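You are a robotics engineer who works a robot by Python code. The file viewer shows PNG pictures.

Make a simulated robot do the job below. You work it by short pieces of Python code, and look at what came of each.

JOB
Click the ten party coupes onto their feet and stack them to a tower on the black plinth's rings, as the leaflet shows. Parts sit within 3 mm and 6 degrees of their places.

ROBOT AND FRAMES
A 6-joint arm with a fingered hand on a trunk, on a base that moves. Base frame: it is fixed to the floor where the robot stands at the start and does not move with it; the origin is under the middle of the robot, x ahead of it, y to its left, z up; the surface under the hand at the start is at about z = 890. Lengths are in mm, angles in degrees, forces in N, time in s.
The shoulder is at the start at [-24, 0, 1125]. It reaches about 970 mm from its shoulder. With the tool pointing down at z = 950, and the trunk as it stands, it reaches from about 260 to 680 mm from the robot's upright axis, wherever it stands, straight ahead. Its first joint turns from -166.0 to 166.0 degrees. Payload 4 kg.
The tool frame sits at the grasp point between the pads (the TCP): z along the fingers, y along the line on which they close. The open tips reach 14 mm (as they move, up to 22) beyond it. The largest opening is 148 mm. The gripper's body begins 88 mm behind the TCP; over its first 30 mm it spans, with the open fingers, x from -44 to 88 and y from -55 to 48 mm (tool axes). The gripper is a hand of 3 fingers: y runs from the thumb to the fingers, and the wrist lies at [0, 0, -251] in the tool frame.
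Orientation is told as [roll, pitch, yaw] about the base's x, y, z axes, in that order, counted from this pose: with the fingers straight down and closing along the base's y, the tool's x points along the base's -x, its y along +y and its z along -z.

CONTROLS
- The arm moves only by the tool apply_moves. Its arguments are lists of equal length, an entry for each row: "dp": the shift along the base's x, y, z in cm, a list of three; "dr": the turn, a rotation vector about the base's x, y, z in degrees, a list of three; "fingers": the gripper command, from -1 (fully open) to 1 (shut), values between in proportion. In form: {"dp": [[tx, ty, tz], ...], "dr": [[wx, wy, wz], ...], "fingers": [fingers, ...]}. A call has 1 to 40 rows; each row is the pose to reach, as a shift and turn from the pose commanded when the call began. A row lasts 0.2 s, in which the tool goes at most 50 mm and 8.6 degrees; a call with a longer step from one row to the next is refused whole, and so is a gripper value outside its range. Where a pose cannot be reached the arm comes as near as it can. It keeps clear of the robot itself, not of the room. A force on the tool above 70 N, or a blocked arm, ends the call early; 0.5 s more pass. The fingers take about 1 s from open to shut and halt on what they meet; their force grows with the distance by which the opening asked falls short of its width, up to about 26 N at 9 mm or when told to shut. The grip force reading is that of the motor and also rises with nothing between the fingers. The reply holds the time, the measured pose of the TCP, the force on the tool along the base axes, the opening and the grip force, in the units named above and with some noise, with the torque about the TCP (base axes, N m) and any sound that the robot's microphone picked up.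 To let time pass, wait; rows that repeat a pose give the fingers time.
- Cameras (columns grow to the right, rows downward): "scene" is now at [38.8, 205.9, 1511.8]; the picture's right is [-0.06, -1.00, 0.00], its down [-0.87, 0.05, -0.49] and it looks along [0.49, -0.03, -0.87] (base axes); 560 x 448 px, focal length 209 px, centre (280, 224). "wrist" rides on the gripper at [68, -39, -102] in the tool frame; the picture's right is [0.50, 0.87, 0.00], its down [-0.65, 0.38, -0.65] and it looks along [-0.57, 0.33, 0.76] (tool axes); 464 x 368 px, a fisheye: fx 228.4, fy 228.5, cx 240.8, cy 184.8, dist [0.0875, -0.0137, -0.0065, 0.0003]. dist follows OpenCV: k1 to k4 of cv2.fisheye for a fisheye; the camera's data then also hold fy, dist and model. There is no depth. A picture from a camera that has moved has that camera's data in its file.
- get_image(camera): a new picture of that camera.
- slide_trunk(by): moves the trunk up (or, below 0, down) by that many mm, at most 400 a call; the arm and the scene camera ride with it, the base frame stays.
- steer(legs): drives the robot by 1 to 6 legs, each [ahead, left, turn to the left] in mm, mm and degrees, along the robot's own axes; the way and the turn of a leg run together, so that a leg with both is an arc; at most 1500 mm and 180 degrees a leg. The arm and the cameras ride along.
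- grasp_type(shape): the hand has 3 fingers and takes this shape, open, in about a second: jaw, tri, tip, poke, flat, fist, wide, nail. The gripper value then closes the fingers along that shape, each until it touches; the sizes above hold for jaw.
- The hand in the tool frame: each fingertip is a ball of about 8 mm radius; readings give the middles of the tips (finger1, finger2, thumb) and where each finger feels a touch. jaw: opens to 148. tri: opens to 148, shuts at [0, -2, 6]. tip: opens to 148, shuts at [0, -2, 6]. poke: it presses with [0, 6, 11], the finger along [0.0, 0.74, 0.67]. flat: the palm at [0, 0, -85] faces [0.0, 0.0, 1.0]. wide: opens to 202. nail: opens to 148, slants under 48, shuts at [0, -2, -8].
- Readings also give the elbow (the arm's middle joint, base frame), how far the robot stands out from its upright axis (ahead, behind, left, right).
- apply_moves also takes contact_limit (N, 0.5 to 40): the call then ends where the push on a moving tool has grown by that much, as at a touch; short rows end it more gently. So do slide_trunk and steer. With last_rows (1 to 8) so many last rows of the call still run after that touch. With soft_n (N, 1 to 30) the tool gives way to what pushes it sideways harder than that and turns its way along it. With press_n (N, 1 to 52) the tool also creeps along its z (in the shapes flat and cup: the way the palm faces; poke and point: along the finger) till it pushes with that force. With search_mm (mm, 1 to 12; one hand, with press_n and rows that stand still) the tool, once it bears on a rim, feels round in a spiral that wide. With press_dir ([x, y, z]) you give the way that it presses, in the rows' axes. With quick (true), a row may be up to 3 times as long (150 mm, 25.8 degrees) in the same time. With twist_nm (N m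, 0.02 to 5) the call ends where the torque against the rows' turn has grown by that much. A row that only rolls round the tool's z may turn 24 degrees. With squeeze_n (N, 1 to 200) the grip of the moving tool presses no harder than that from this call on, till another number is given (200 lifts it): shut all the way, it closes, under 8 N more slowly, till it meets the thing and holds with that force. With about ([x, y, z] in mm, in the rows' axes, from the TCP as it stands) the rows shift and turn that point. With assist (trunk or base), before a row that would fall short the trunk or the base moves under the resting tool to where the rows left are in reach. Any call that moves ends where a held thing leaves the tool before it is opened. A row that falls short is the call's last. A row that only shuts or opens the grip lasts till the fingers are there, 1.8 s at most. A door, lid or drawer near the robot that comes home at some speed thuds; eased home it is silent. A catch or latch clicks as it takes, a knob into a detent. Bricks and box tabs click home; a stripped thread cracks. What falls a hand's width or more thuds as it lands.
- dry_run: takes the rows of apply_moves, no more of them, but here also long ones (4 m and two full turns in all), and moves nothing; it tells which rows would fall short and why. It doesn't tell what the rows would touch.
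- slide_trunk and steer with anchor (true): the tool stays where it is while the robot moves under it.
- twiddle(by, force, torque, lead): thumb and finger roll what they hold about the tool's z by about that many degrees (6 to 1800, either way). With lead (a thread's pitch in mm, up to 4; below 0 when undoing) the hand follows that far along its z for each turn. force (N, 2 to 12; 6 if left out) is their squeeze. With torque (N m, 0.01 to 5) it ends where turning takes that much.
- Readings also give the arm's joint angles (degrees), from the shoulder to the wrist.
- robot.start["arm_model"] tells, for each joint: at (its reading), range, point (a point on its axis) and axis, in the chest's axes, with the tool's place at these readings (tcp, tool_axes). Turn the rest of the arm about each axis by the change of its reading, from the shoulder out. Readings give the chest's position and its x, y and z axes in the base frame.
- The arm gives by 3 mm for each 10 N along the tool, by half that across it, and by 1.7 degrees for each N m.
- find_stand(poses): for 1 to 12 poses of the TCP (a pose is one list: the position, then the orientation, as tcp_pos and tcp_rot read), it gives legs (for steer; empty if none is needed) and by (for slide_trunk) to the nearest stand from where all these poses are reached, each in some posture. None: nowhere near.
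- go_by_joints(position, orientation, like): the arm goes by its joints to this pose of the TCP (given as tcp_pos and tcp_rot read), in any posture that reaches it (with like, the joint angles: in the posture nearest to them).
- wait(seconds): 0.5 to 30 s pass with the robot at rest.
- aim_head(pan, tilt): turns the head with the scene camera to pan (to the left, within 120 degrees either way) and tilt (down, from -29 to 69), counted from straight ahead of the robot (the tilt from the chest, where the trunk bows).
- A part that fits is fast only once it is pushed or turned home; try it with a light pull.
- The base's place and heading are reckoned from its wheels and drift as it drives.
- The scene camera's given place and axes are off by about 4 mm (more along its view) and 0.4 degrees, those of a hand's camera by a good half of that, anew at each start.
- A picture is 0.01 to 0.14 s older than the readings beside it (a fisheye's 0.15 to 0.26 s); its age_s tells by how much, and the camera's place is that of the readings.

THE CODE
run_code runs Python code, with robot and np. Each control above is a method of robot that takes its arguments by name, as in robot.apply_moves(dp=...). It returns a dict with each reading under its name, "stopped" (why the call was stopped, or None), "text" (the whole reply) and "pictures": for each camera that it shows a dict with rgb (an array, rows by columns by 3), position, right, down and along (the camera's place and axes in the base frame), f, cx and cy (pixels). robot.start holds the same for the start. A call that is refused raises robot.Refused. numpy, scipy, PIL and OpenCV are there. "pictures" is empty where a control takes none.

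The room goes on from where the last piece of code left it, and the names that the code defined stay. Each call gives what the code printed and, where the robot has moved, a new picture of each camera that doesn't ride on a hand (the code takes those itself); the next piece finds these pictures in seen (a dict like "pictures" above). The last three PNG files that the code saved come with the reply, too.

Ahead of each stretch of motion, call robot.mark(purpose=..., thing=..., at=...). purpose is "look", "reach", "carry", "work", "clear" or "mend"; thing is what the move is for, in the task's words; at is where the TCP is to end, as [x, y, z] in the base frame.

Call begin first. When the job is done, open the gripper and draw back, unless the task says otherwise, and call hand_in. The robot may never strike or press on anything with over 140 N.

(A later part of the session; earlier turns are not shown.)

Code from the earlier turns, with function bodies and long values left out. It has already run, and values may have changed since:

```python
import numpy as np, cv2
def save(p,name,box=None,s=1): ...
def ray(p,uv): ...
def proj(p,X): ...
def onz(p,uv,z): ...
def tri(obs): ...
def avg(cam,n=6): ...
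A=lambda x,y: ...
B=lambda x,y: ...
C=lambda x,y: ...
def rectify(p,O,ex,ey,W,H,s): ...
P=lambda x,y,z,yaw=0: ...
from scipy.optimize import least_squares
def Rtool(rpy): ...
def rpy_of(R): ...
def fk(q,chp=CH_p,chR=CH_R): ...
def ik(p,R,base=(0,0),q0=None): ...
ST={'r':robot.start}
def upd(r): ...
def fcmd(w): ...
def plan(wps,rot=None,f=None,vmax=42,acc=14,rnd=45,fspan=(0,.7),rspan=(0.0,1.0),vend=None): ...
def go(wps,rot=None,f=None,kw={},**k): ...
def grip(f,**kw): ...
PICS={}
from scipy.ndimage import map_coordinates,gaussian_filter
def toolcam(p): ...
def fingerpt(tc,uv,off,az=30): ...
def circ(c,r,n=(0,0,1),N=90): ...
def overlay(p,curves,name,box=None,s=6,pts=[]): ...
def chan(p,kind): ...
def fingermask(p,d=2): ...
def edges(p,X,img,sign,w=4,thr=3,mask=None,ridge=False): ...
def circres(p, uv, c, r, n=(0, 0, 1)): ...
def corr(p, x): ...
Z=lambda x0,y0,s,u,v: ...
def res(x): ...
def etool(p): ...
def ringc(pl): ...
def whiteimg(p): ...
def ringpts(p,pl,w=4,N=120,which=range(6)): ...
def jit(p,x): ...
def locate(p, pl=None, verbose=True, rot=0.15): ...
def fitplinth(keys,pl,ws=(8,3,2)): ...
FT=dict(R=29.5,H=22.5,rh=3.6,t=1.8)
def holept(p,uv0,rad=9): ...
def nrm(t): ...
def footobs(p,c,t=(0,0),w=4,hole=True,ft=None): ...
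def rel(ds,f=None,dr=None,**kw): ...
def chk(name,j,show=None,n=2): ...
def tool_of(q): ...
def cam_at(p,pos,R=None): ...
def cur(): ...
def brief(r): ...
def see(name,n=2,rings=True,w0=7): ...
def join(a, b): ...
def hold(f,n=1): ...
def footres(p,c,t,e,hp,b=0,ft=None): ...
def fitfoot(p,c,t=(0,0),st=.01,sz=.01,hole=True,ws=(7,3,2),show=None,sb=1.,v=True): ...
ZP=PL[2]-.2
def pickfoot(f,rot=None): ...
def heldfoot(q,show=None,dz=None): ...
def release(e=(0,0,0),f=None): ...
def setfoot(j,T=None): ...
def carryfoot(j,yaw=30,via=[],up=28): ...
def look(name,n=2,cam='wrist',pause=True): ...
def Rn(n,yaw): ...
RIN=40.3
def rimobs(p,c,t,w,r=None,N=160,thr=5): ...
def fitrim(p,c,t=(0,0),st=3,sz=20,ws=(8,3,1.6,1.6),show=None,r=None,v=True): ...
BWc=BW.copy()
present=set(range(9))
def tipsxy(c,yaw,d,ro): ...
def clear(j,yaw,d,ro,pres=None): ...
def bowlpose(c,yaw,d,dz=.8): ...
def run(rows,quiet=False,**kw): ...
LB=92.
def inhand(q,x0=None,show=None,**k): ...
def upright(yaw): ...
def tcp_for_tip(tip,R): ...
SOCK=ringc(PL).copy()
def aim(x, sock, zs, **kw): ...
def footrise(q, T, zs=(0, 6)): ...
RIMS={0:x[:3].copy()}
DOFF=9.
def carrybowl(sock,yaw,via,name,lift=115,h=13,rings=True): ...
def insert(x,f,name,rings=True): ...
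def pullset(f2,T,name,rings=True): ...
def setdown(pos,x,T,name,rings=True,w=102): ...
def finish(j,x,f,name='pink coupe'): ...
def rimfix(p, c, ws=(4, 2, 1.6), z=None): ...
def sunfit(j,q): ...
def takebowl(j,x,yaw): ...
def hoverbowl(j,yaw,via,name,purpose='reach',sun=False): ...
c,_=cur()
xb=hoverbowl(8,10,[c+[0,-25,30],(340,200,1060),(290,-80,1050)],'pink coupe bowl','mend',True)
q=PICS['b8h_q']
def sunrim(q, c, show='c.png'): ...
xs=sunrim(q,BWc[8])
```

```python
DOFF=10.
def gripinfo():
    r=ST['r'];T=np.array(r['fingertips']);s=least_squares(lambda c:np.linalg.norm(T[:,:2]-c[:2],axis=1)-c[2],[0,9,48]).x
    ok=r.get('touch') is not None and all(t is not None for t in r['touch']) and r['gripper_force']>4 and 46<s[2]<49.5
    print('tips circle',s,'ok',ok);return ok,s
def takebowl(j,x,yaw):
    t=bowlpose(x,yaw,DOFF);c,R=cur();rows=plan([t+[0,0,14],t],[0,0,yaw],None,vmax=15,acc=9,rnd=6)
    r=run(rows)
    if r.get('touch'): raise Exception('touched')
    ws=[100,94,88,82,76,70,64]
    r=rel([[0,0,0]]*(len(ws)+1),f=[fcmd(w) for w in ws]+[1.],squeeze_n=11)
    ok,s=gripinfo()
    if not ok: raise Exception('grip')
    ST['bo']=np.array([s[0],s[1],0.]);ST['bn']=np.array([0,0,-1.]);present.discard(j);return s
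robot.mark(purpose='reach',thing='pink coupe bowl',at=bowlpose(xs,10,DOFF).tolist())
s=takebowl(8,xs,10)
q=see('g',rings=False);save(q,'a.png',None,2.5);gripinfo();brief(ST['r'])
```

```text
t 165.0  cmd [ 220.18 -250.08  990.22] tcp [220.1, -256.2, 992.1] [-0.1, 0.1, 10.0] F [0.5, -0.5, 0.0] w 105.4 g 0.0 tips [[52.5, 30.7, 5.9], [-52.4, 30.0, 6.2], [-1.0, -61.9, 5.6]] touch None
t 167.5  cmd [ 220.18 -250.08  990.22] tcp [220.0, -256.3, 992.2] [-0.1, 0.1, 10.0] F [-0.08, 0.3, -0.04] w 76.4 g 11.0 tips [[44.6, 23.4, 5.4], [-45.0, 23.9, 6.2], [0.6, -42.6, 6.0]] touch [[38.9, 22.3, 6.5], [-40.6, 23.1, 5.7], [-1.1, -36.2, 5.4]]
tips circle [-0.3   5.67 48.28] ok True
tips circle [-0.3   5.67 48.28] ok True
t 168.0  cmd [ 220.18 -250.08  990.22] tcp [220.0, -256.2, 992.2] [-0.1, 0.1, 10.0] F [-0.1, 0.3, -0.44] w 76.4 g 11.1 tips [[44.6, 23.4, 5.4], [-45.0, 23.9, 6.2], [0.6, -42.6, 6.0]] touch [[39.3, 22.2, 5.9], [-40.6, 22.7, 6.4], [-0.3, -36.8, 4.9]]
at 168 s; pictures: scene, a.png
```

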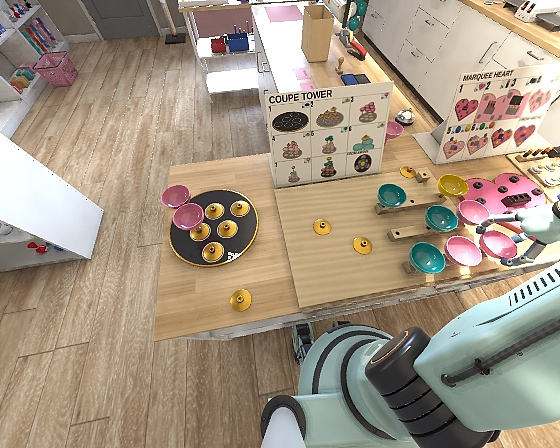

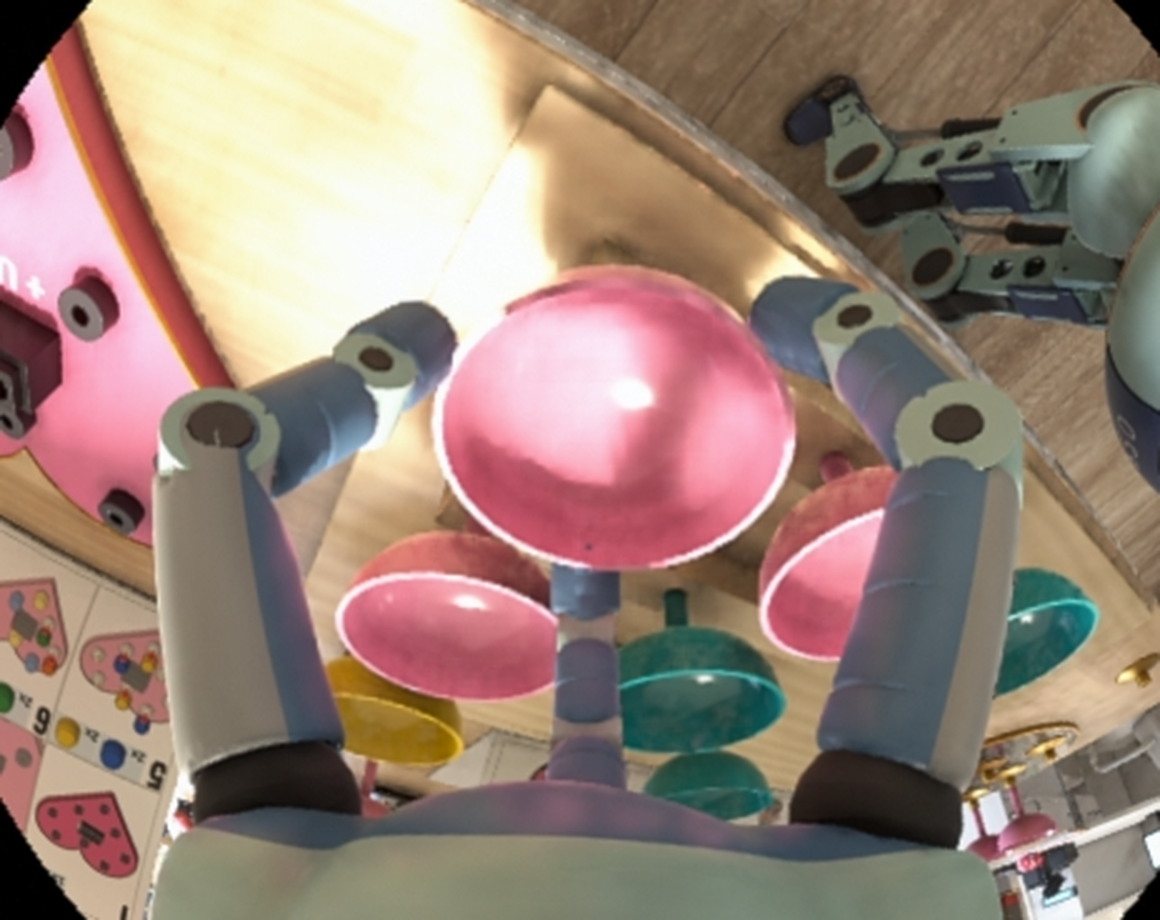

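```python
def setinhand(s):
    ST['bo']=np.array([s[0],s[1],0.]);n=np.array([s[0]/92,(s[1]-DOFF)/92,-1.]);ST['bn']=n/np.linalg.norm(n)
def inhand(q,x0=None,show=None,**k):
    c,R=cur();c0=c+R@ST['bo'] if x0 is None else x0;n0=R@ST['bn']
    x=fitrim(q,c0[:3],t=np.degrees(np.arctan(n0[:2]/n0[2])),show=show,**k);ST['bo']=R.T@(x[:3]-c);n=nrm(x[3:]);ST['bn']=R.T@n
    print('   bowl in tool',ST['bo'],'tilt in tool',np.degrees(ST['bn'][:2]),'tip',x[:3]-LB*n);return x
setinhand(s)
q,x=carrybowl(SOCK[1],33,[(300,0,1110),(445,470,1075)],'pink coupe bowl',lift=120)
f=fitfoot(q,np.r_[SOCK[1,:2],ZP],hole=False,show='c.png');print(SOCK[1]);gripinfo()
def fingerclear(others,ro=None,shift=(0,0,0)):
    c,R=cur();T=np.array(ST['r']['fingertips'])
    if ro: T=np.array([[ro*.866,ro*.5,6],[-ro*.866,ro*.5,6],[0,-ro,6]])
    W=(T+shift)@R.T+c;return [round(float(np.linalg.norm(W[:,:2]-o[:2],axis=1).min()-42),1) for o in others]
print(fingerclear([RIMS[0],RIMS[3]]),fingerclear([RIMS[0],RIMS[3]],57))
```

```text
t 174.5  cmd [ 442.75  565.02 1022.97] tcp [443.2, 558.2, 1025.1] [-2.9, 0.2, 32.9] F [-0.2, 0.6, -0.8] w 76.5 g 11.1 tips [[43.5, 24.6, 5.6], [-44.2, 24.8, 5.7], [-0.5, -40.9, 4.4]] touch [[39.1, 22.7, 5.8], [-39.4, 23.6, 6.5], [-1.2, -35.8, 4.9]]
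  located [ 0.14 -1.36 -0.23 -0.01 -0.28 -0.14] {2: 65, 3: 92, 4: 68, 5: 92, 6: 120} mad 0.16
rim [ 440.28  568.95 1022.08   -0.39    0.17] n 112 mad 0.10
   bowl in tool [-0.19  6.37  0.55] tilt in tool [ 0.05 -2.34] tip [440.91 568.67 930.08]
foot [439.57 569.59 896.7    0.     0.     0.33] n 51 mad 0.10 hole 
[439.92 569.93 917.7 ]
tips circle [-0.39  6.48 47.49] ok True
[17.7, 18.5] [14.2, 14.8]
at 175 s; pictures: scene, b.png, a.png, c.png
```

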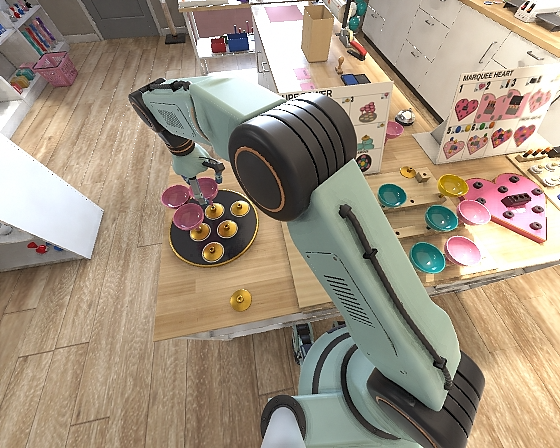

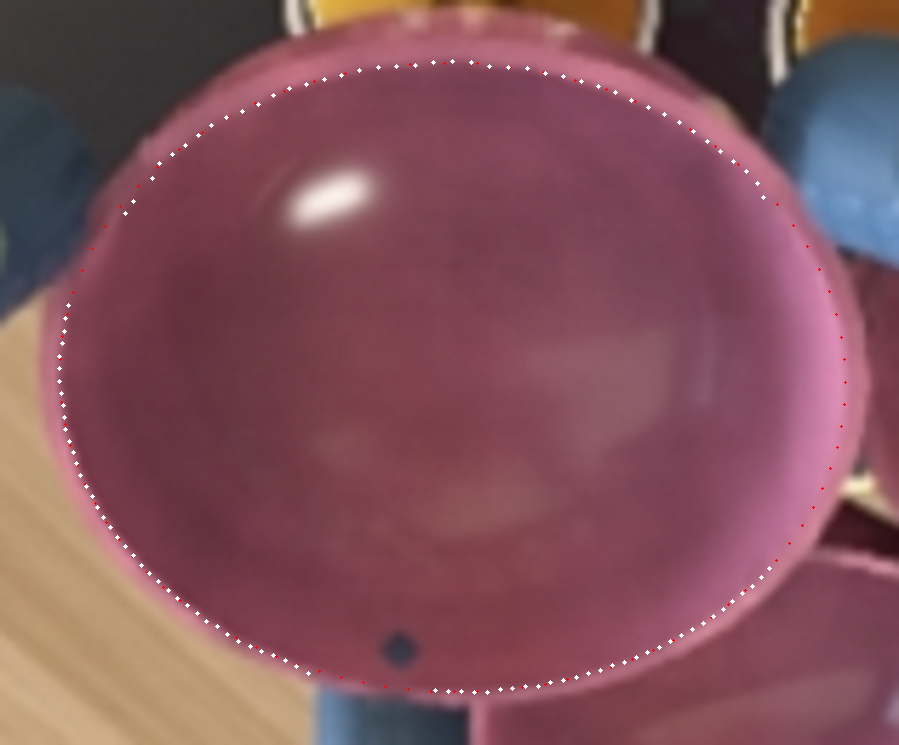

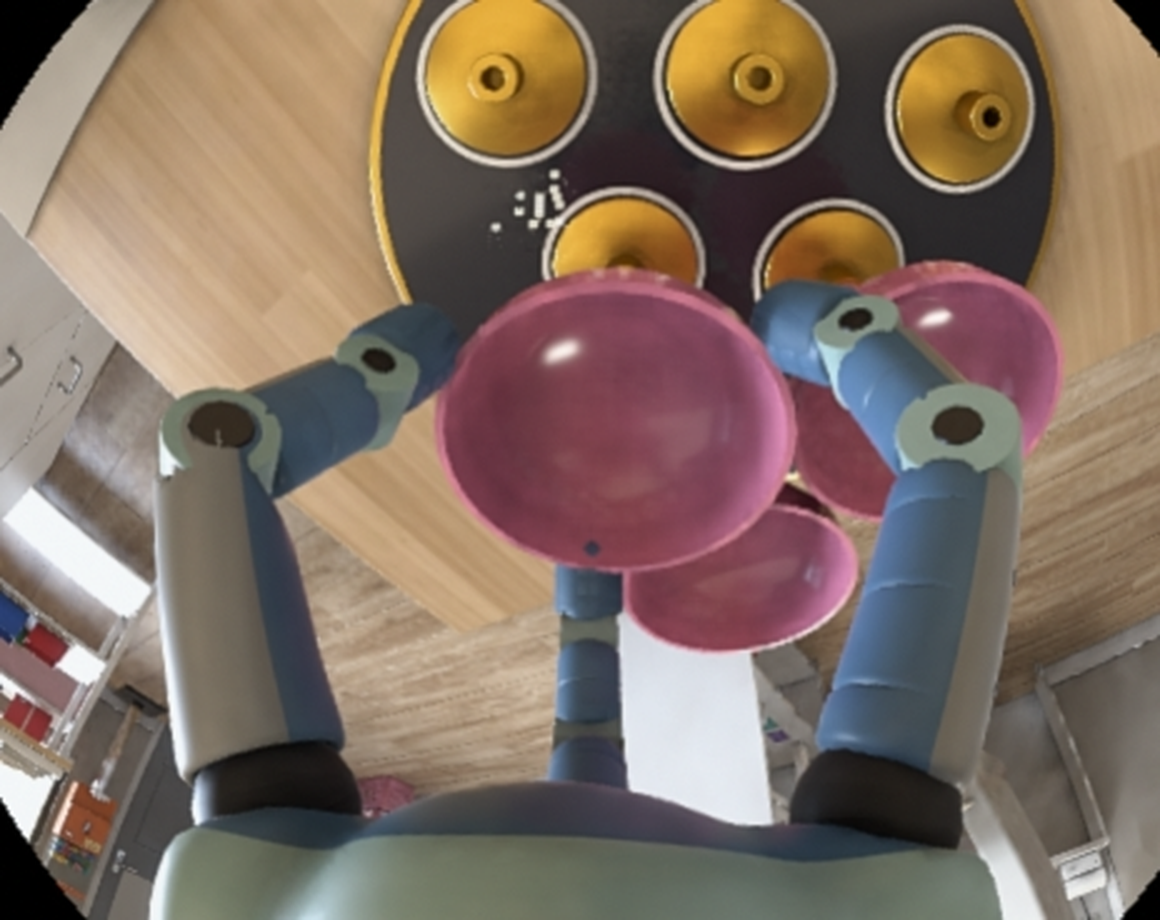

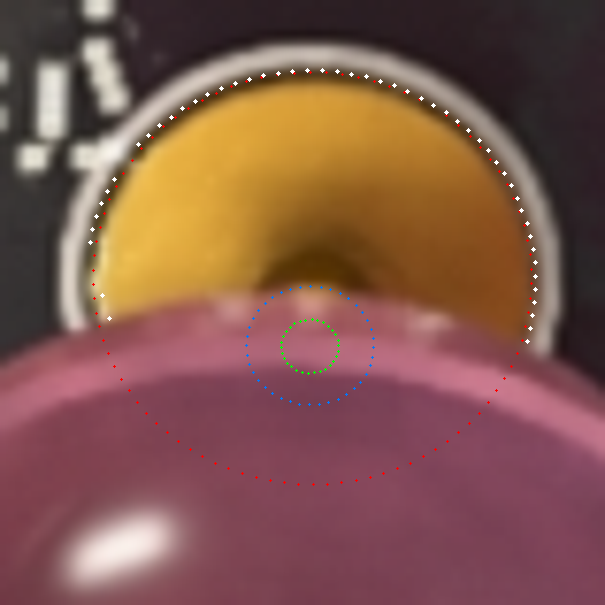

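```python
ZR=1000.2
def finish(j,x,f,name='pink coupe',w=97):
    snap,depth,q,x,f2=insert(x,f,name)
    if not(snap and depth>7.5): raise Exception('not home')
    T=np.r_[SOCK[j,:2],ZP];came,pos,x=pullset(f2,T,name)
    if not came: raise Exception('foot stayed')
    q,x=setdown(pos,x,T,name,w=w);RIMS[j]=x[:3].copy()
    for k in RIMS:
        y=rimfix(q,RIMS[k],z=ZR)
        if y is not None: print('coupe',k+1,y[0][:2]-SOCK[k,:2],np.round(y[1:],2))
    return q
q=finish(1,x,f)
```

```text
t 177.6 STOP stopped in row 9: the force on the tool changed by as much as was aske cmd [ 442.86  564.17 1000.83] tcp [443.4, 558.8, 1003.1] [-2.5, 0.1, 32.9] F [0.7, -0.4, 0.3] w 76.1 g 10.6 tips [[43.5, 24.6, 5.6], [-44.2, 24.8, 5.7], [0.4, -41.0, 5.8]] touch [[38.8, 23.0, 6.2], [-39.1, 24.7, 5.7], [-1.5, -36.5, 5.5]]
   !! heard: snap
  located [-0.94  0.62  0.23  0.08 -0.17 -0.07] {2: 60, 3: 89, 4: 62, 5: 89, 6: 120} mad 0.13
rim [ 438.97  570.41 1000.52   -0.17    0.02] n 113 mad 0.10
   bowl in tool [-0.21  6.49  0.5 ] tilt in tool [ 0.18 -2.23] tip [439.25 570.38 908.52]
foot [439.73 570.47 896.7   -0.     0.     0.56] n 46 mad 0.08 hole 
snap True depth 9.2
t 178.8  cmd [ 442.32  564.88 1006.29] tcp [442.2, 559.9, 1007.2] [-2.5, 0.1, 32.9] F [-0.2, -0.1, -0.7] w 76.1 g 11.0 tips [[43.6, 25.1, 6.3], [-44.2, 24.8, 5.7], [0.4, -41.0, 5.8]] touch [[38.9, 22.0, 6.3], [-40.0, 23.8, 6.1], [-0.7, -36.0, 5.5]]
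  located [-0.52  0.06 -0.47  0.09 -0.24 -0.1 ] {2: 48, 3: 89, 4: 64, 5: 89, 6: 120} mad 0.13
rim [ 439.08  570.61 1005.23   -0.11   -0.23] n 116 mad 0.10
   bowl in tool [-0.3   6.49  0.61] tilt in tool [ 0.26 -2.47] tip [439.25 570.98 913.23]
   foot if risen 0 offset [0.6  1.71] swell 1.18
   foot if risen 5 offset [-0.32 -0.03] swell 0.50
came along True
shift [ 0.58 -0.8   0.  ]
t 180.2  cmd [ 442.92  564.24 1000.81] tcp [443.8, 558.7, 1001.8] [-2.5, 0.1, 32.9] F [0.2, 0.2, -0.4] w 77.7 g 6.1 tips [[43.6, 25.1, 6.3], [-44.2, 26.8, 5.7], [-0.2, -42.7, 6.0]] touch [[39.4, 23.0, 6.0], [-40.4, 23.7, 5.8], [-2.5, -35.4, 5.1]]
t 181.3  cmd [ 442.92  564.24 1000.81] tcp [443.8, 558.7, 1001.6] [-2.5, 0.1, 32.9] F [0.16, -0.14, 0.35] w 98.7 g 0.0 tips [[49.8, 28.1, 6.2], [-50.0, 28.9, 6.4], [0.1, -56.2, 6.1]] touch None
  located [-1.15 -0.15 -0.03  0.12 -0.25 -0.1 ] {2: 62, 3: 90, 4: 88, 5: 90, 6: 120} mad 0.14
rim [ 439.05  570.05 1000.34   -0.29    0.09] n 129 mad 0.10
   bowl in tool [-0.42  6.7   0.48] tilt in tool [ 0.24 -2.1 ] tip [439.52 569.9  908.35]
foot [440.03 570.26 896.7   -0.     0.     0.8 ] n 48 mad 0.06 hole 
OFF rim [-0.87  0.11] foot [0.11 0.33]
coupe 1 [0.4  0.31] [-0.6  81.    0.12]
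coupe 4 [-0.78  0.14] [ 0.12 63.    0.1 ]
coupe 2 [-0.76  0.2 ] [  0.07 129.     0.11]
at 182 s; pictures: scene, a.png, b.png, c.png
```

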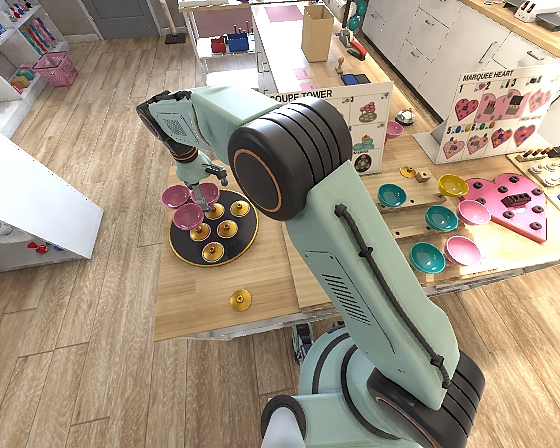

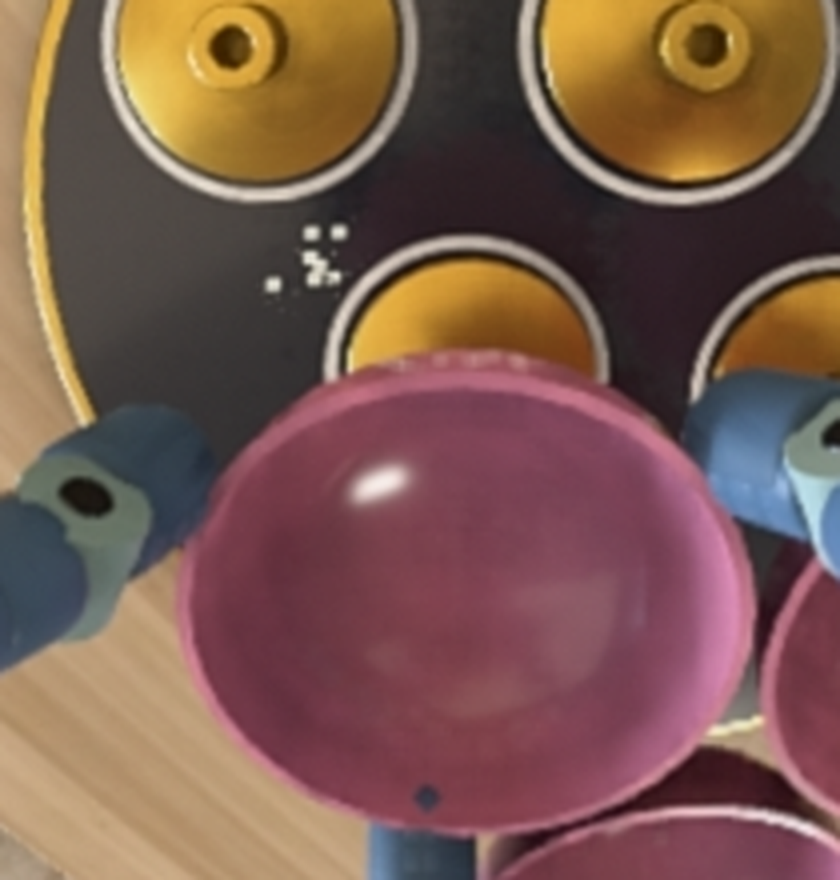

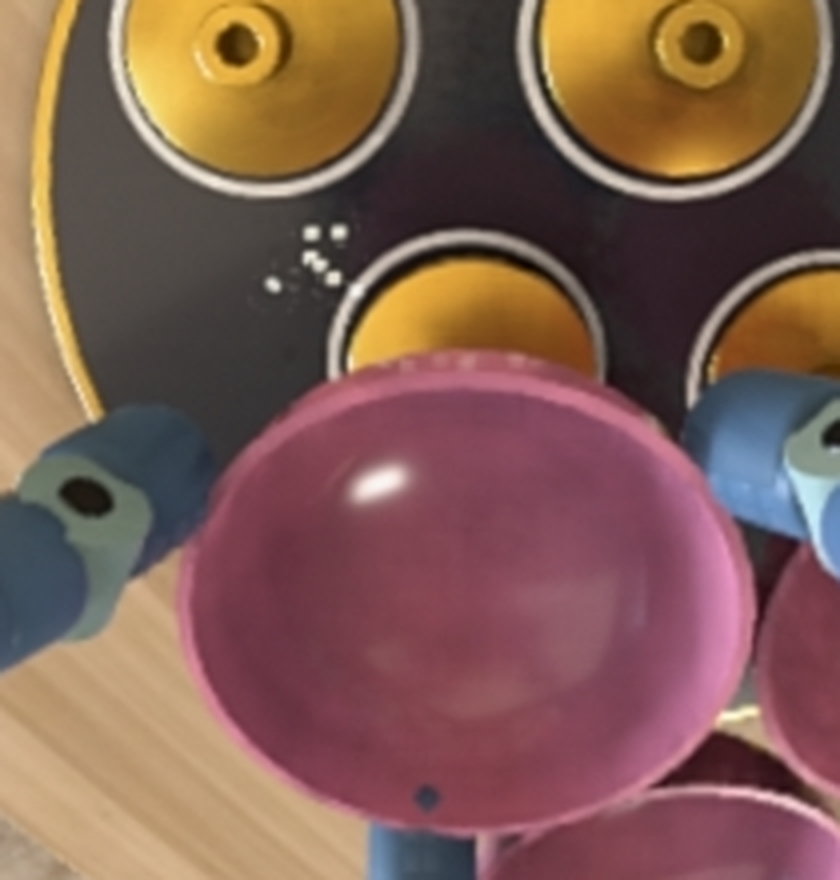

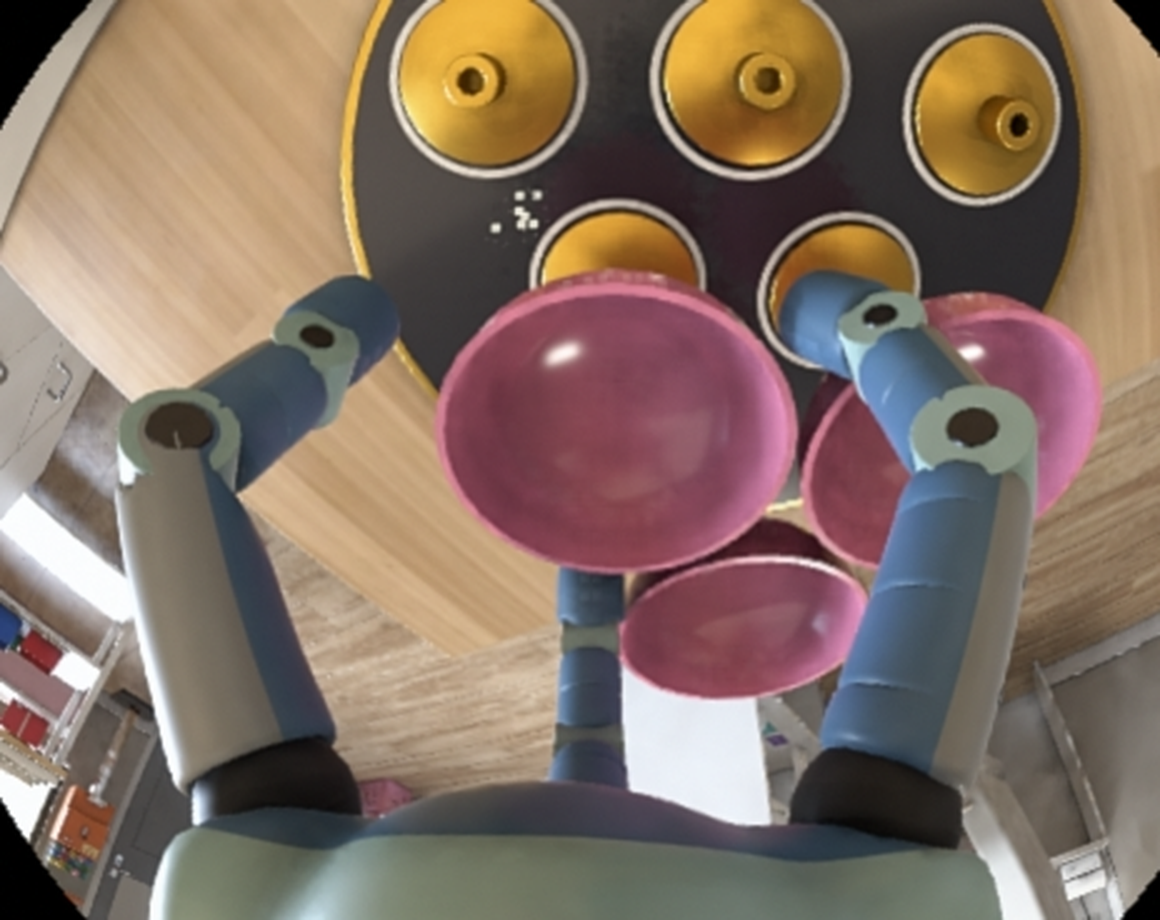

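```python
DOFF=11.
c,_=cur()
print(clear(7,15,11,62))
xb=hoverbowl(7,15,[c+[0,0,50],(340,200,1060),(260,-50,1050)],'pink coupe bowl',sun=True)
xs=sunrim(PICS['b7h_q'],np.r_[BWc[7,:2],989.8])
```

```text
17.858572877741175
t 186.8  cmd [ 210.43 -147.01 1018.5 ] tcp [211.3, -153.6, 1019.6] [0.1, 0.1, 14.9] F [-0.2, -0.3, -0.4] w 106.2 g 0.1 tips [[51.9, 30.8, 6.3], [-52.8, 29.8, 5.9], [0.4, -61.1, 5.7]] touch None
rim [ 205.62 -137.69  990.56    0.05    0.37] n 107 mad 0.09
expected [ 207.58 -136.39  990.7 ]
sunrim [ 205.75 -137.65  990.41] 72 0.09493992323538897
at 187 s; pictures: scene, b.png, a.png, c.png
```

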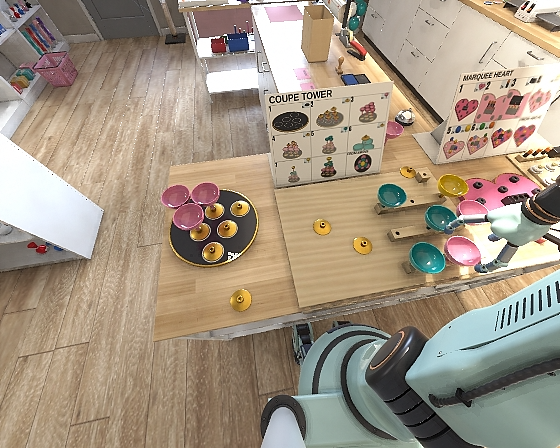

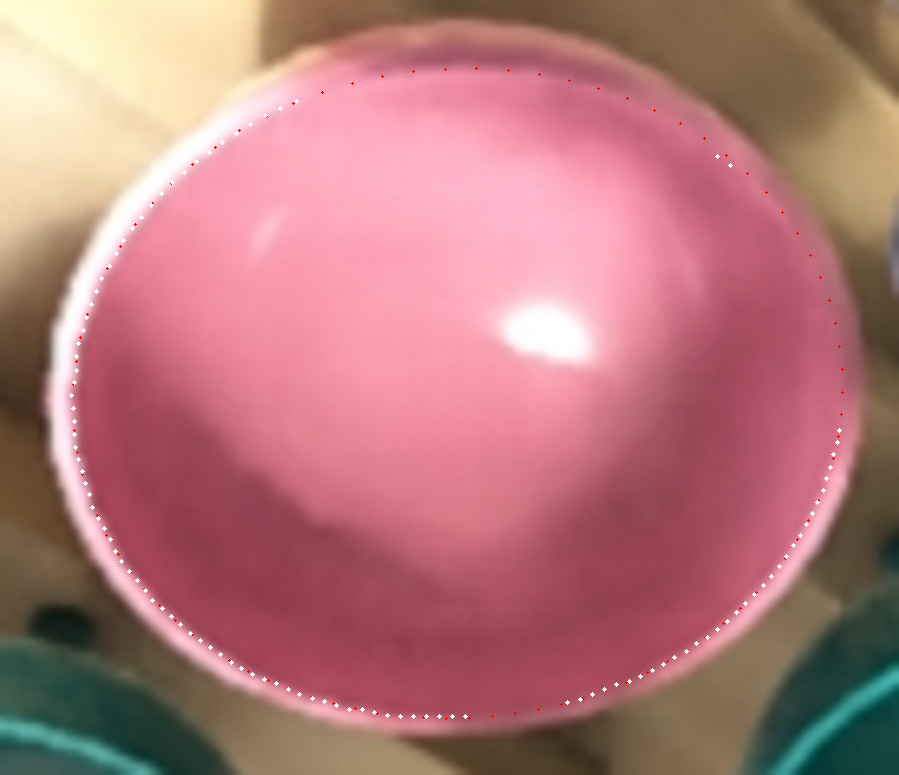

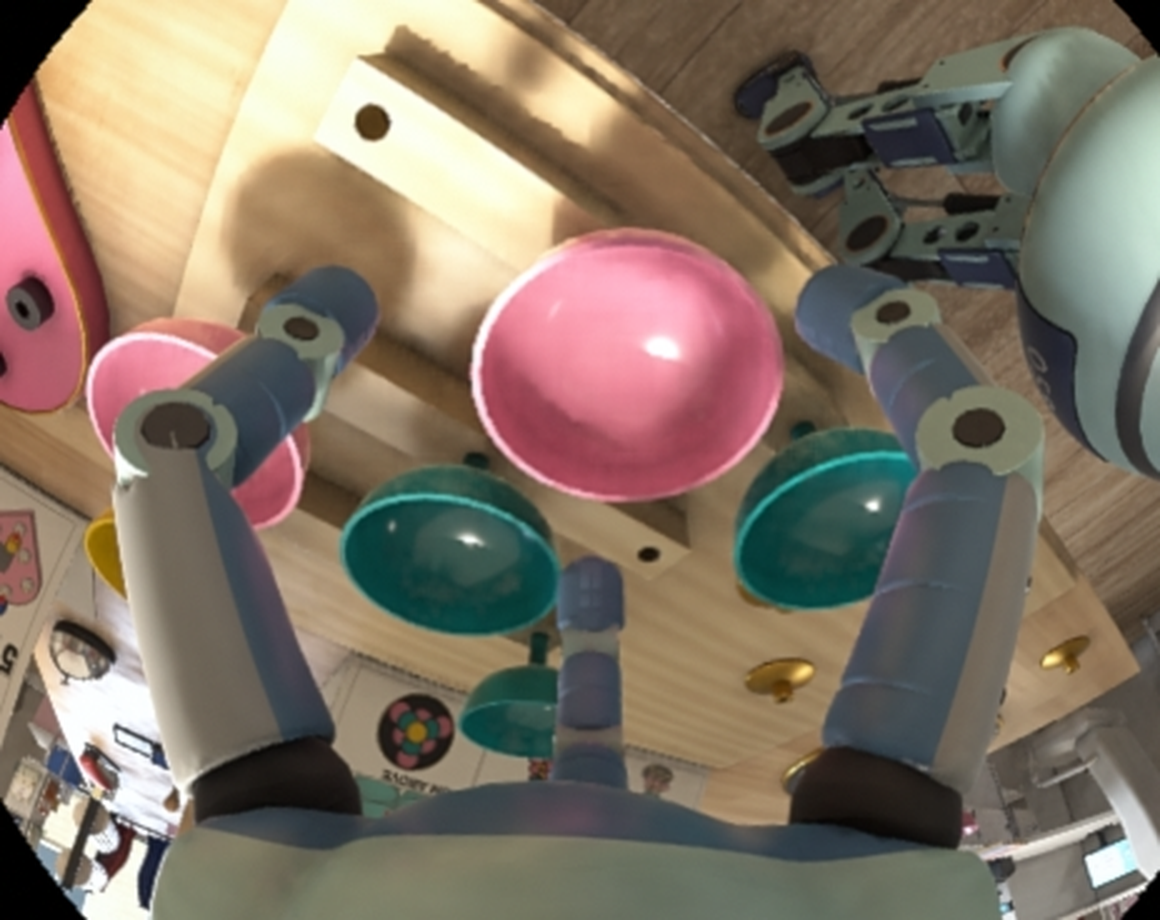

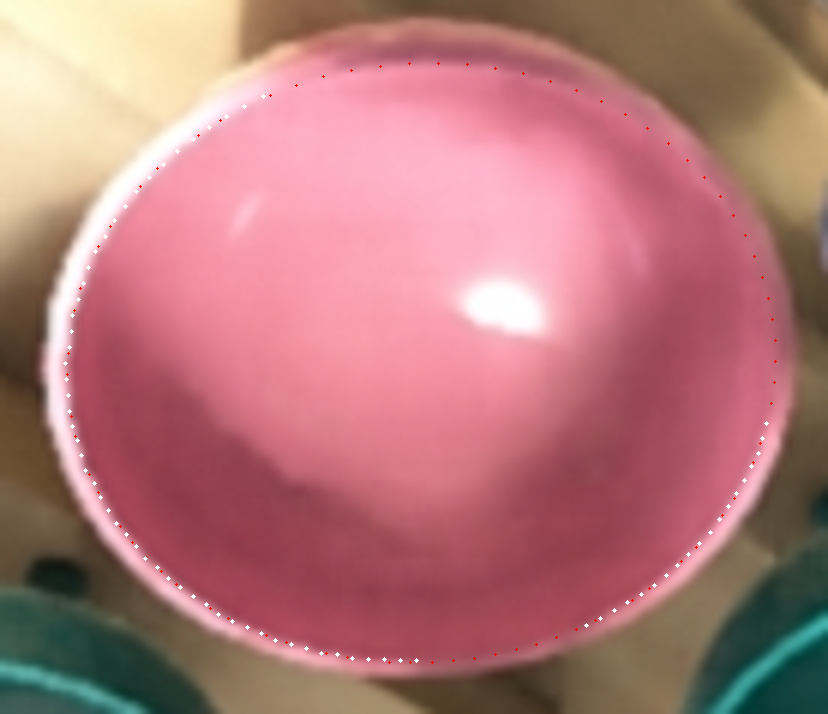

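```python
s=takebowl(7,xs,15);setinhand(s)
q,x=carrybowl(SOCK[4],-27,[(290,50,1108),(352,440,1075)],'pink coupe bowl',lift=118)
f=fitfoot(q,np.r_[SOCK[4,:2],ZP],hole=False,show='c.png');print(SOCK[4]);gripinfo()
print(fingerclear([RIMS[1],RIMS[3]]),fingerclear([RIMS[1],RIMS[3]],57))
```

```text
t 188.4  cmd [ 208.6  -148.27  991.21] tcp [209.6, -153.4, 991.8] [0.1, 0.2, 14.9] F [0.3, -0.4, 0.5] w 106.2 g 0.1 tips [[51.9, 30.8, 6.3], [-52.8, 29.8, 5.9], [0.4, -61.1, 5.7]] touch None
t 191.4  cmd [ 208.6  -148.27  991.21] tcp [209.6, -153.2, 991.9] [0.1, 0.1, 14.9] F [-0.26, 0.88, 0.03] w 76.1 g 11.2 tips [[44.4, 23.6, 5.1], [-45.2, 24.4, 6.8], [0.2, -40.2, 5.0]] touch [[39.9, 21.6, 5.5], [-40.1, 22.2, 5.9], [0.6, -34.5, 5.3]]
tips circle [-0.55  7.53 47.73] ok True
t 196.9  cmd [ 361.77  515.22 1022.98] tcp [362.6, 509.3, 1023.7] [-2.2, -0.1, -27.1] F [-0.6, 0.4, -0.4] w 75.2 g 11.2 tips [[44.5, 24.6, 6.3], [-44.0, 25.5, 5.5], [0.0, -39.0, 4.8]] touch [[39.7, 23.4, 5.5], [-40.4, 24.9, 5.9], [0.8, -34.2, 5.2]]
  located [ 1.92  0.63 -1.35 -0.08 -0.14 -0.02] {4: 63, 5: 70, 6: 86} mad 0.17
rim [ 366.33  522.7  1020.55   -0.75   -0.36] n 138 mad 0.10
   bowl in tool [1.06 7.4  0.99] tilt in tool [ 0.16 -2.82] tip [367.53 523.27 928.56]
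foot [365.12 521.23 896.7    0.    -0.     0.39] n 59 mad 0.07 hole 
[365.67 521.67 917.7 ]
tips circle [ 0.08  8.31 47.31] ok True
[15.3, 16.6] [12.8, 12.8]
at 197 s; pictures: scene, b.png, a.png, c.png
```

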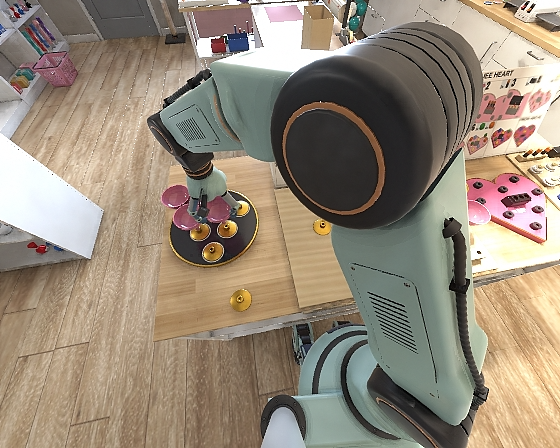

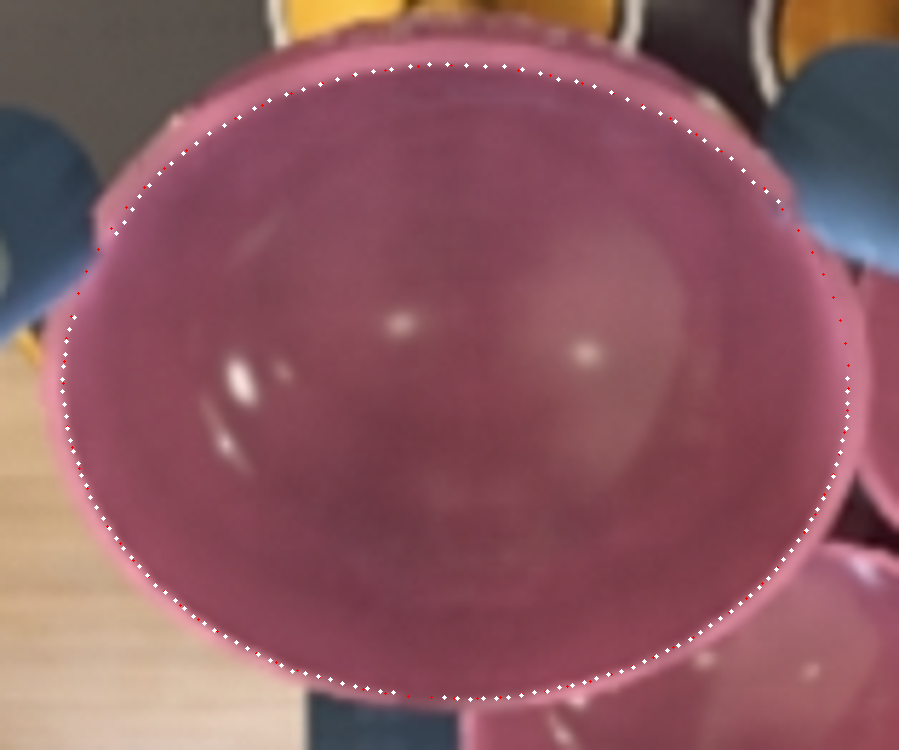

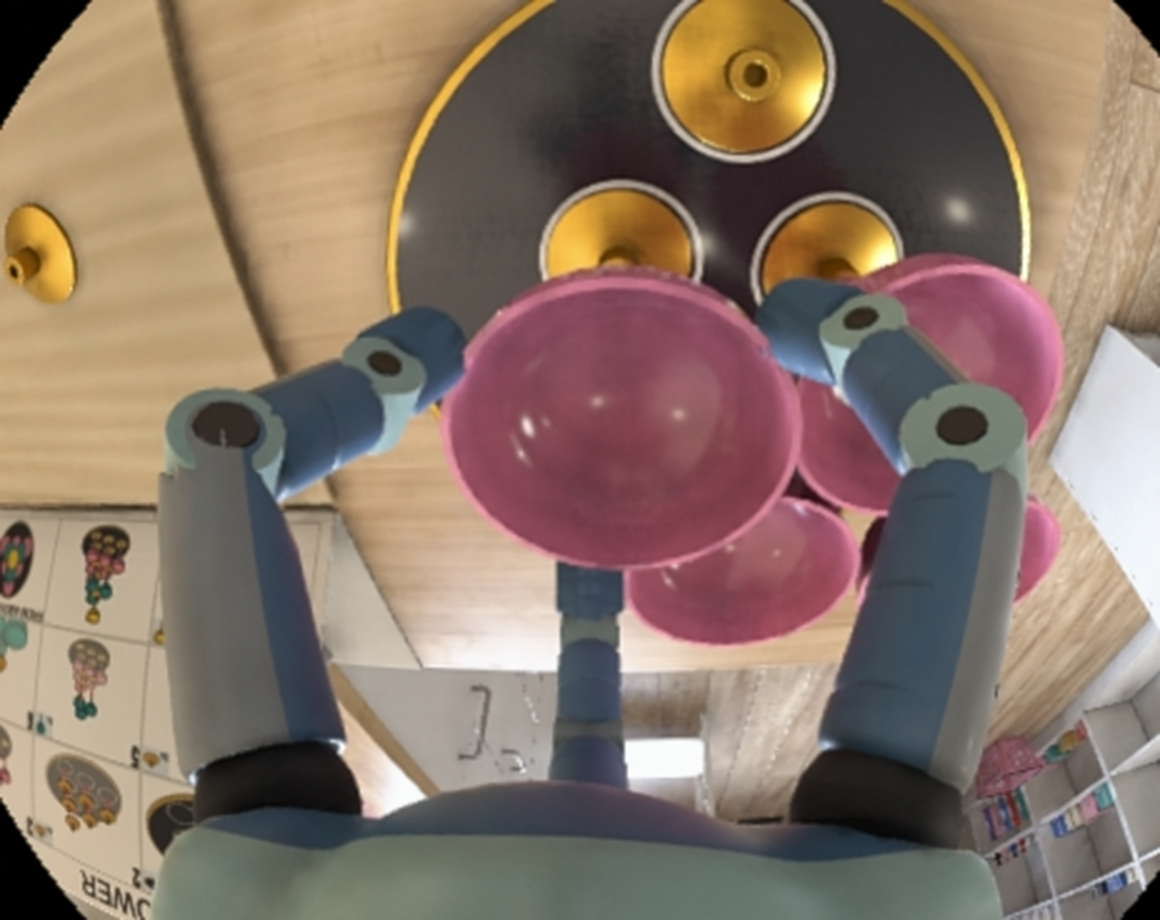

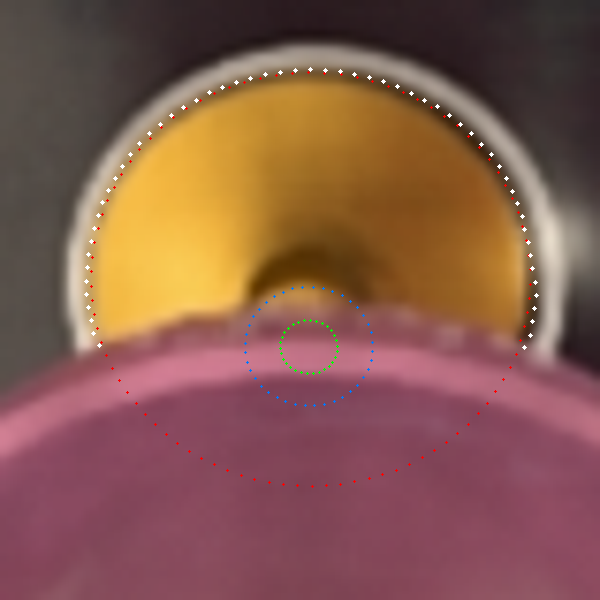

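```python
q=finish(4,x,f)
```

```text
t 200.1 STOP stopped in row 9: the force on the tool changed by as much as was aske cmd [ 362.73  514.21 1000.53] tcp [362.2, 507.5, 1002.7] [-3.0, 0.1, -27.1] F [-0.3, -0.8, -0.4] w 75.0 g 11.2 tips [[44.5, 24.6, 6.3], [-45.3, 25.2, 5.8], [0.0, -39.0, 4.8]] touch [[40.1, 23.5, 5.9], [-40.3, 24.2, 6.5], [1.0, -34.1, 5.1]]
   !! heard: snap
  located [-1.29  0.77  0.62 -0.15 -0.45 -0.17] {4: 53, 5: 60, 6: 86} mad 0.15
rim [ 364.86  521.69 1000.38   -0.54    0.24] n 139 mad 0.10
   bowl in tool [0.95 7.69 1.03] tilt in tool [ 0.75 -2.85] tip [365.72 521.3  908.39]
foot [365.93 521.47 896.7   -0.     0.     0.56] n 49 mad 0.08 hole 
snap True depth 9.3
t 201.3  cmd [ 362.25  514.46 1006.79] tcp [362.7, 507.8, 1007.4] [-3.0, 0.1, -27.0] F [0.4, 0.0, 0.3] w 75.0 g 10.7 tips [[44.5, 24.6, 6.3], [-45.3, 25.2, 5.8], [0.0, -39.0, 4.8]] touch [[39.4, 23.1, 6.1], [-40.0, 25.4, 6.3], [1.1, -33.3, 5.0]]
  located [-0.97  0.27 -1.07 -0.07 -0.53 -0.13] {4: 55, 5: 58, 6: 87} mad 0.15
rim [ 364.84  521.63 1005.07   -0.54    0.18] n 140 mad 0.10
   bowl in tool [0.94 7.68 1.02] tilt in tool [ 0.73 -2.91] tip [365.72 521.35 913.07]
   foot if risen 0 offset [ 0.92 -0.06] swell 0.83
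   foot if risen 5 offset [-1.02 -0.14] swell 0.16
came along False
Traceback (most recent call last):
  File "code55", line 2, in <module>
    q=finish(4,x,f)
  File "code52", line 7, in finish
    if not came: raise Exception('foot stayed')
                 ^^^^^^^^^^^^^^^^^^^^^^^^^^^^^^
Exception: foot stayed
at 202 s; pictures: scene, a.png, b.png
```

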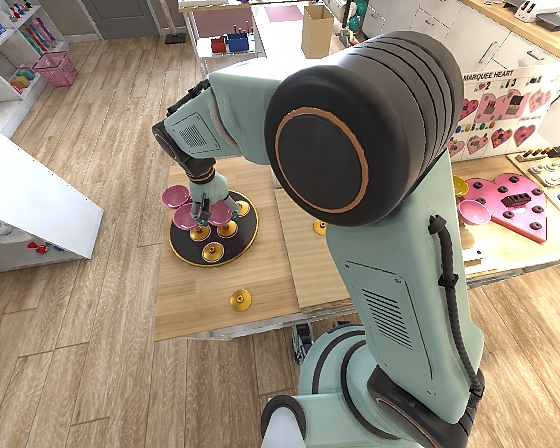

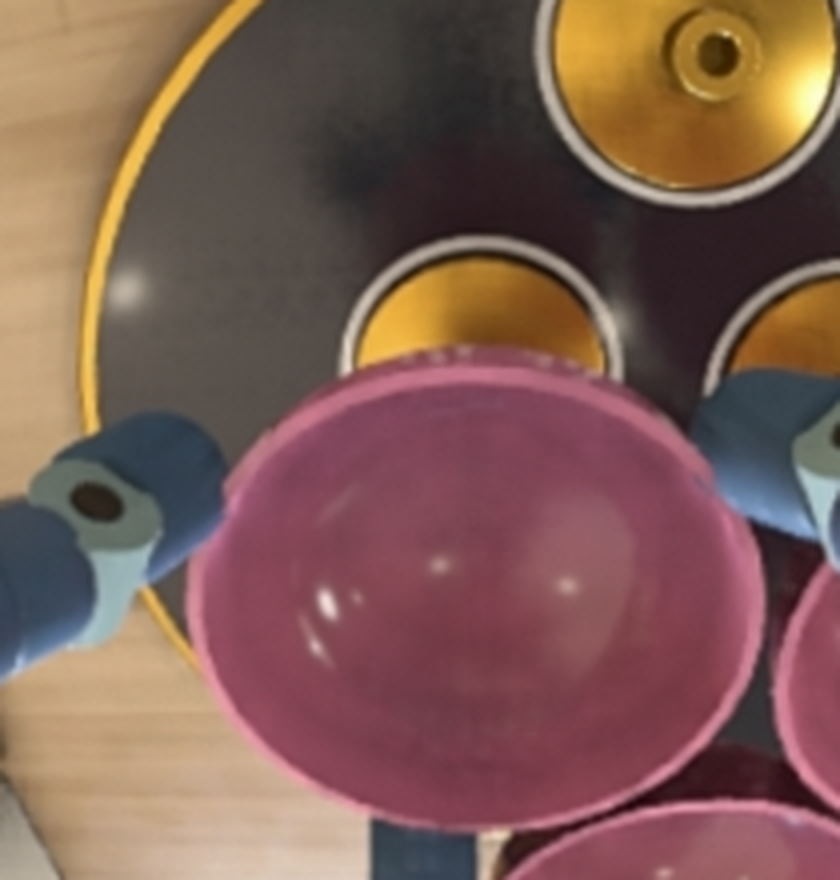

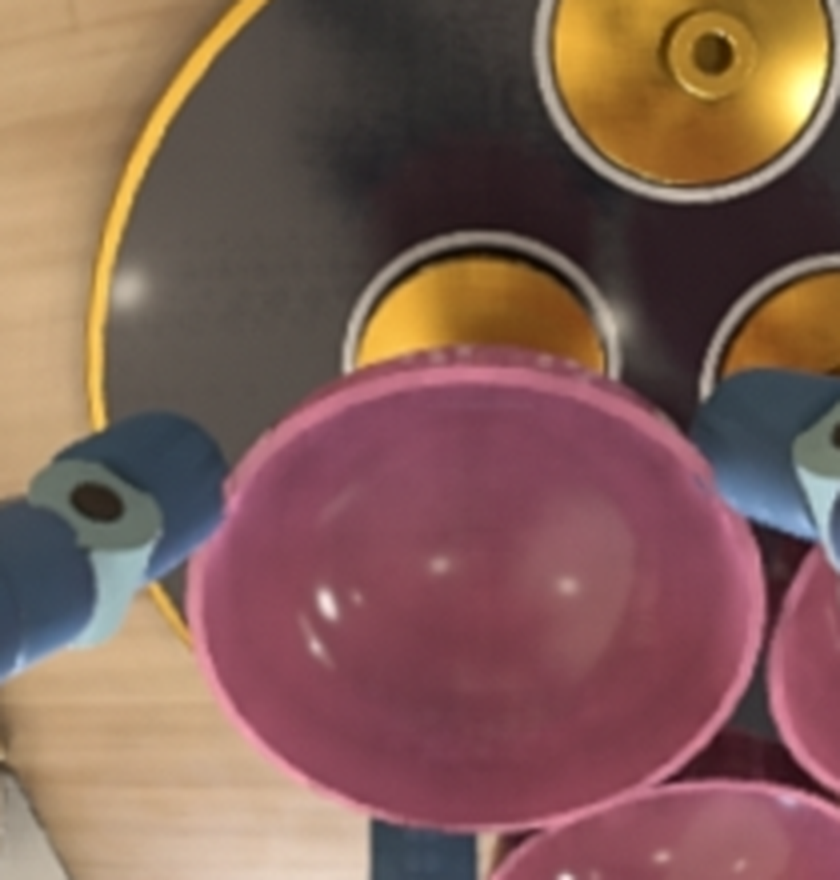

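```python
def goldshift(qa,qb,c,dz):
    # mean radial shift (px) of the foot's bright near edge between two pictures, and what a foot left behind would give
    X=circ(np.array(c)+[0,0,1.8],FT['R']-.3,N=120);v=qa['position'][:2]-c[:2];v/=np.linalg.norm(v)
    sel=((X[:,:2]-c[:2])@v)>FT['R']*.72;X=X[sel];ua=proj(qa,X);ub=proj(qb,X);cen=proj(qa,c)[0];o=[];pr=[]
    for a,b in zip(ua,ub):
        n=(a-cen)/np.linalg.norm(a-cen);s=np.arange(-4,4.01,.1);Q=a+s[:,None]*n;r=[]
        for q in (qa,qb):
            I=q['rgb'].astype(float);g=map_coordinates(I[...,0]-I[...,2],[Q[:,1],Q[:,0]],order=1);hi_=g[:12].mean();lo_=g[-10:].mean()
            r.append(np.clip((g-lo_)/(hi_-lo_+1e-6),0,1).sum()*.1)
        o.append(r[1]-r[0]);pr.append((b-a)@n)
    print('edge moved %.2f px; left behind would be %.2f'%(np.median(o),np.median(pr)));return abs(np.median(o))<.5*abs(np.median(pr))
def pullset(f2,T,name,rings=True):
    rel([[0,0,2.5],[0,0,5]])
    q=see('A3',rings=rings);x=inhand(q);save(q,'b.png',(130,20,340,240),4)
    came=goldshift(PICS['A2_q'],q,f2[:3],5);print('came along',came)
    return came,f2[:2]+(x[:2]-ST['x2'][:2]),x
_insert=insert
def insert(*a,**k):
    o=_insert(*a,**k);ST['x2']=o[3];return o
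T=np.r_[SOCK[4,:2],ZP];f2=np.array([365.93,521.47,ZP])
assert goldshift(PICS['A2_q'],PICS['A3_q'],f2,5)
x=inhand(PICS['A3_q']);q,x=setdown(f2[:2],x,T,'pink coupe',w=97);RIMS[4]=x[:3].copy()
for k in RIMS:
    y=rimfix(q,RIMS[k],z=ZR)
    if y is not None: print('coupe',k+1,y[0][:2]-SOCK[k,:2],np.round(y[1:],2))
```

```text
edge moved 0.26 px; left behind would be 1.13
rim [ 364.84  521.62 1005.07   -0.54    0.17] n 140 mad 0.10
   bowl in tool [0.94 7.68 1.02] tilt in tool [ 0.72 -2.92] tip [365.72 521.36 913.07]
shift [-0.21  0.28  0.  ]
t 202.7  cmd [ 362.01  514.68 1001.16] tcp [361.4, 508.3, 1003.5] [-2.8, 0.0, -27.1] F [1.1, 1.2, 0.8] w 76.0 g 6.7 tips [[45.5, 26.0, 6.5], [-45.3, 26.4, 5.9], [-0.6, -40.1, 6.5]] touch [[39.3, 23.5, 6.2], [-39.8, 24.5, 6.6], [1.0, -33.8, 4.8]]
t 203.8  cmd [ 362.01  514.68 1001.16] tcp [361.2, 508.2, 1003.0] [-2.8, 0.0, -27.1] F [0.29, 0.09, 0.73] w 100.3 g 0.0 tips [[50.0, 29.3, 5.8], [-50.4, 28.9, 5.4], [0.0, -56.0, 5.7]] touch None
  located [ 0.05  0.43 -0.39 -0.15 -0.35 -0.11] {4: 79, 5: 61, 6: 85} mad 0.14
rim [ 365.7   522.16 1000.23   -0.05    0.29] n 156 mad 0.10
   bowl in tool [0.71 8.07 0.65] tilt in tool [ 0.34 -2.58] tip [365.77 521.7  908.24]
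foot [366.14 521.7  896.7   -0.     0.     0.59] n 50 mad 0.08 hole 
OFF rim [0.03 0.48] foot [0.47 0.02]
coupe 1 [0.18 1.17] [-0.05 46.    0.11]
coupe 4 [-1.02  0.31] [ 0.06 74.    0.11]
coupe 2 [-0.54  0.66] [  0.13 109.     0.1 ]
coupe 5 [0.07 0.41] [  0.01 156.     0.1 ]
at 204 s; pictures: scene, c.png
```

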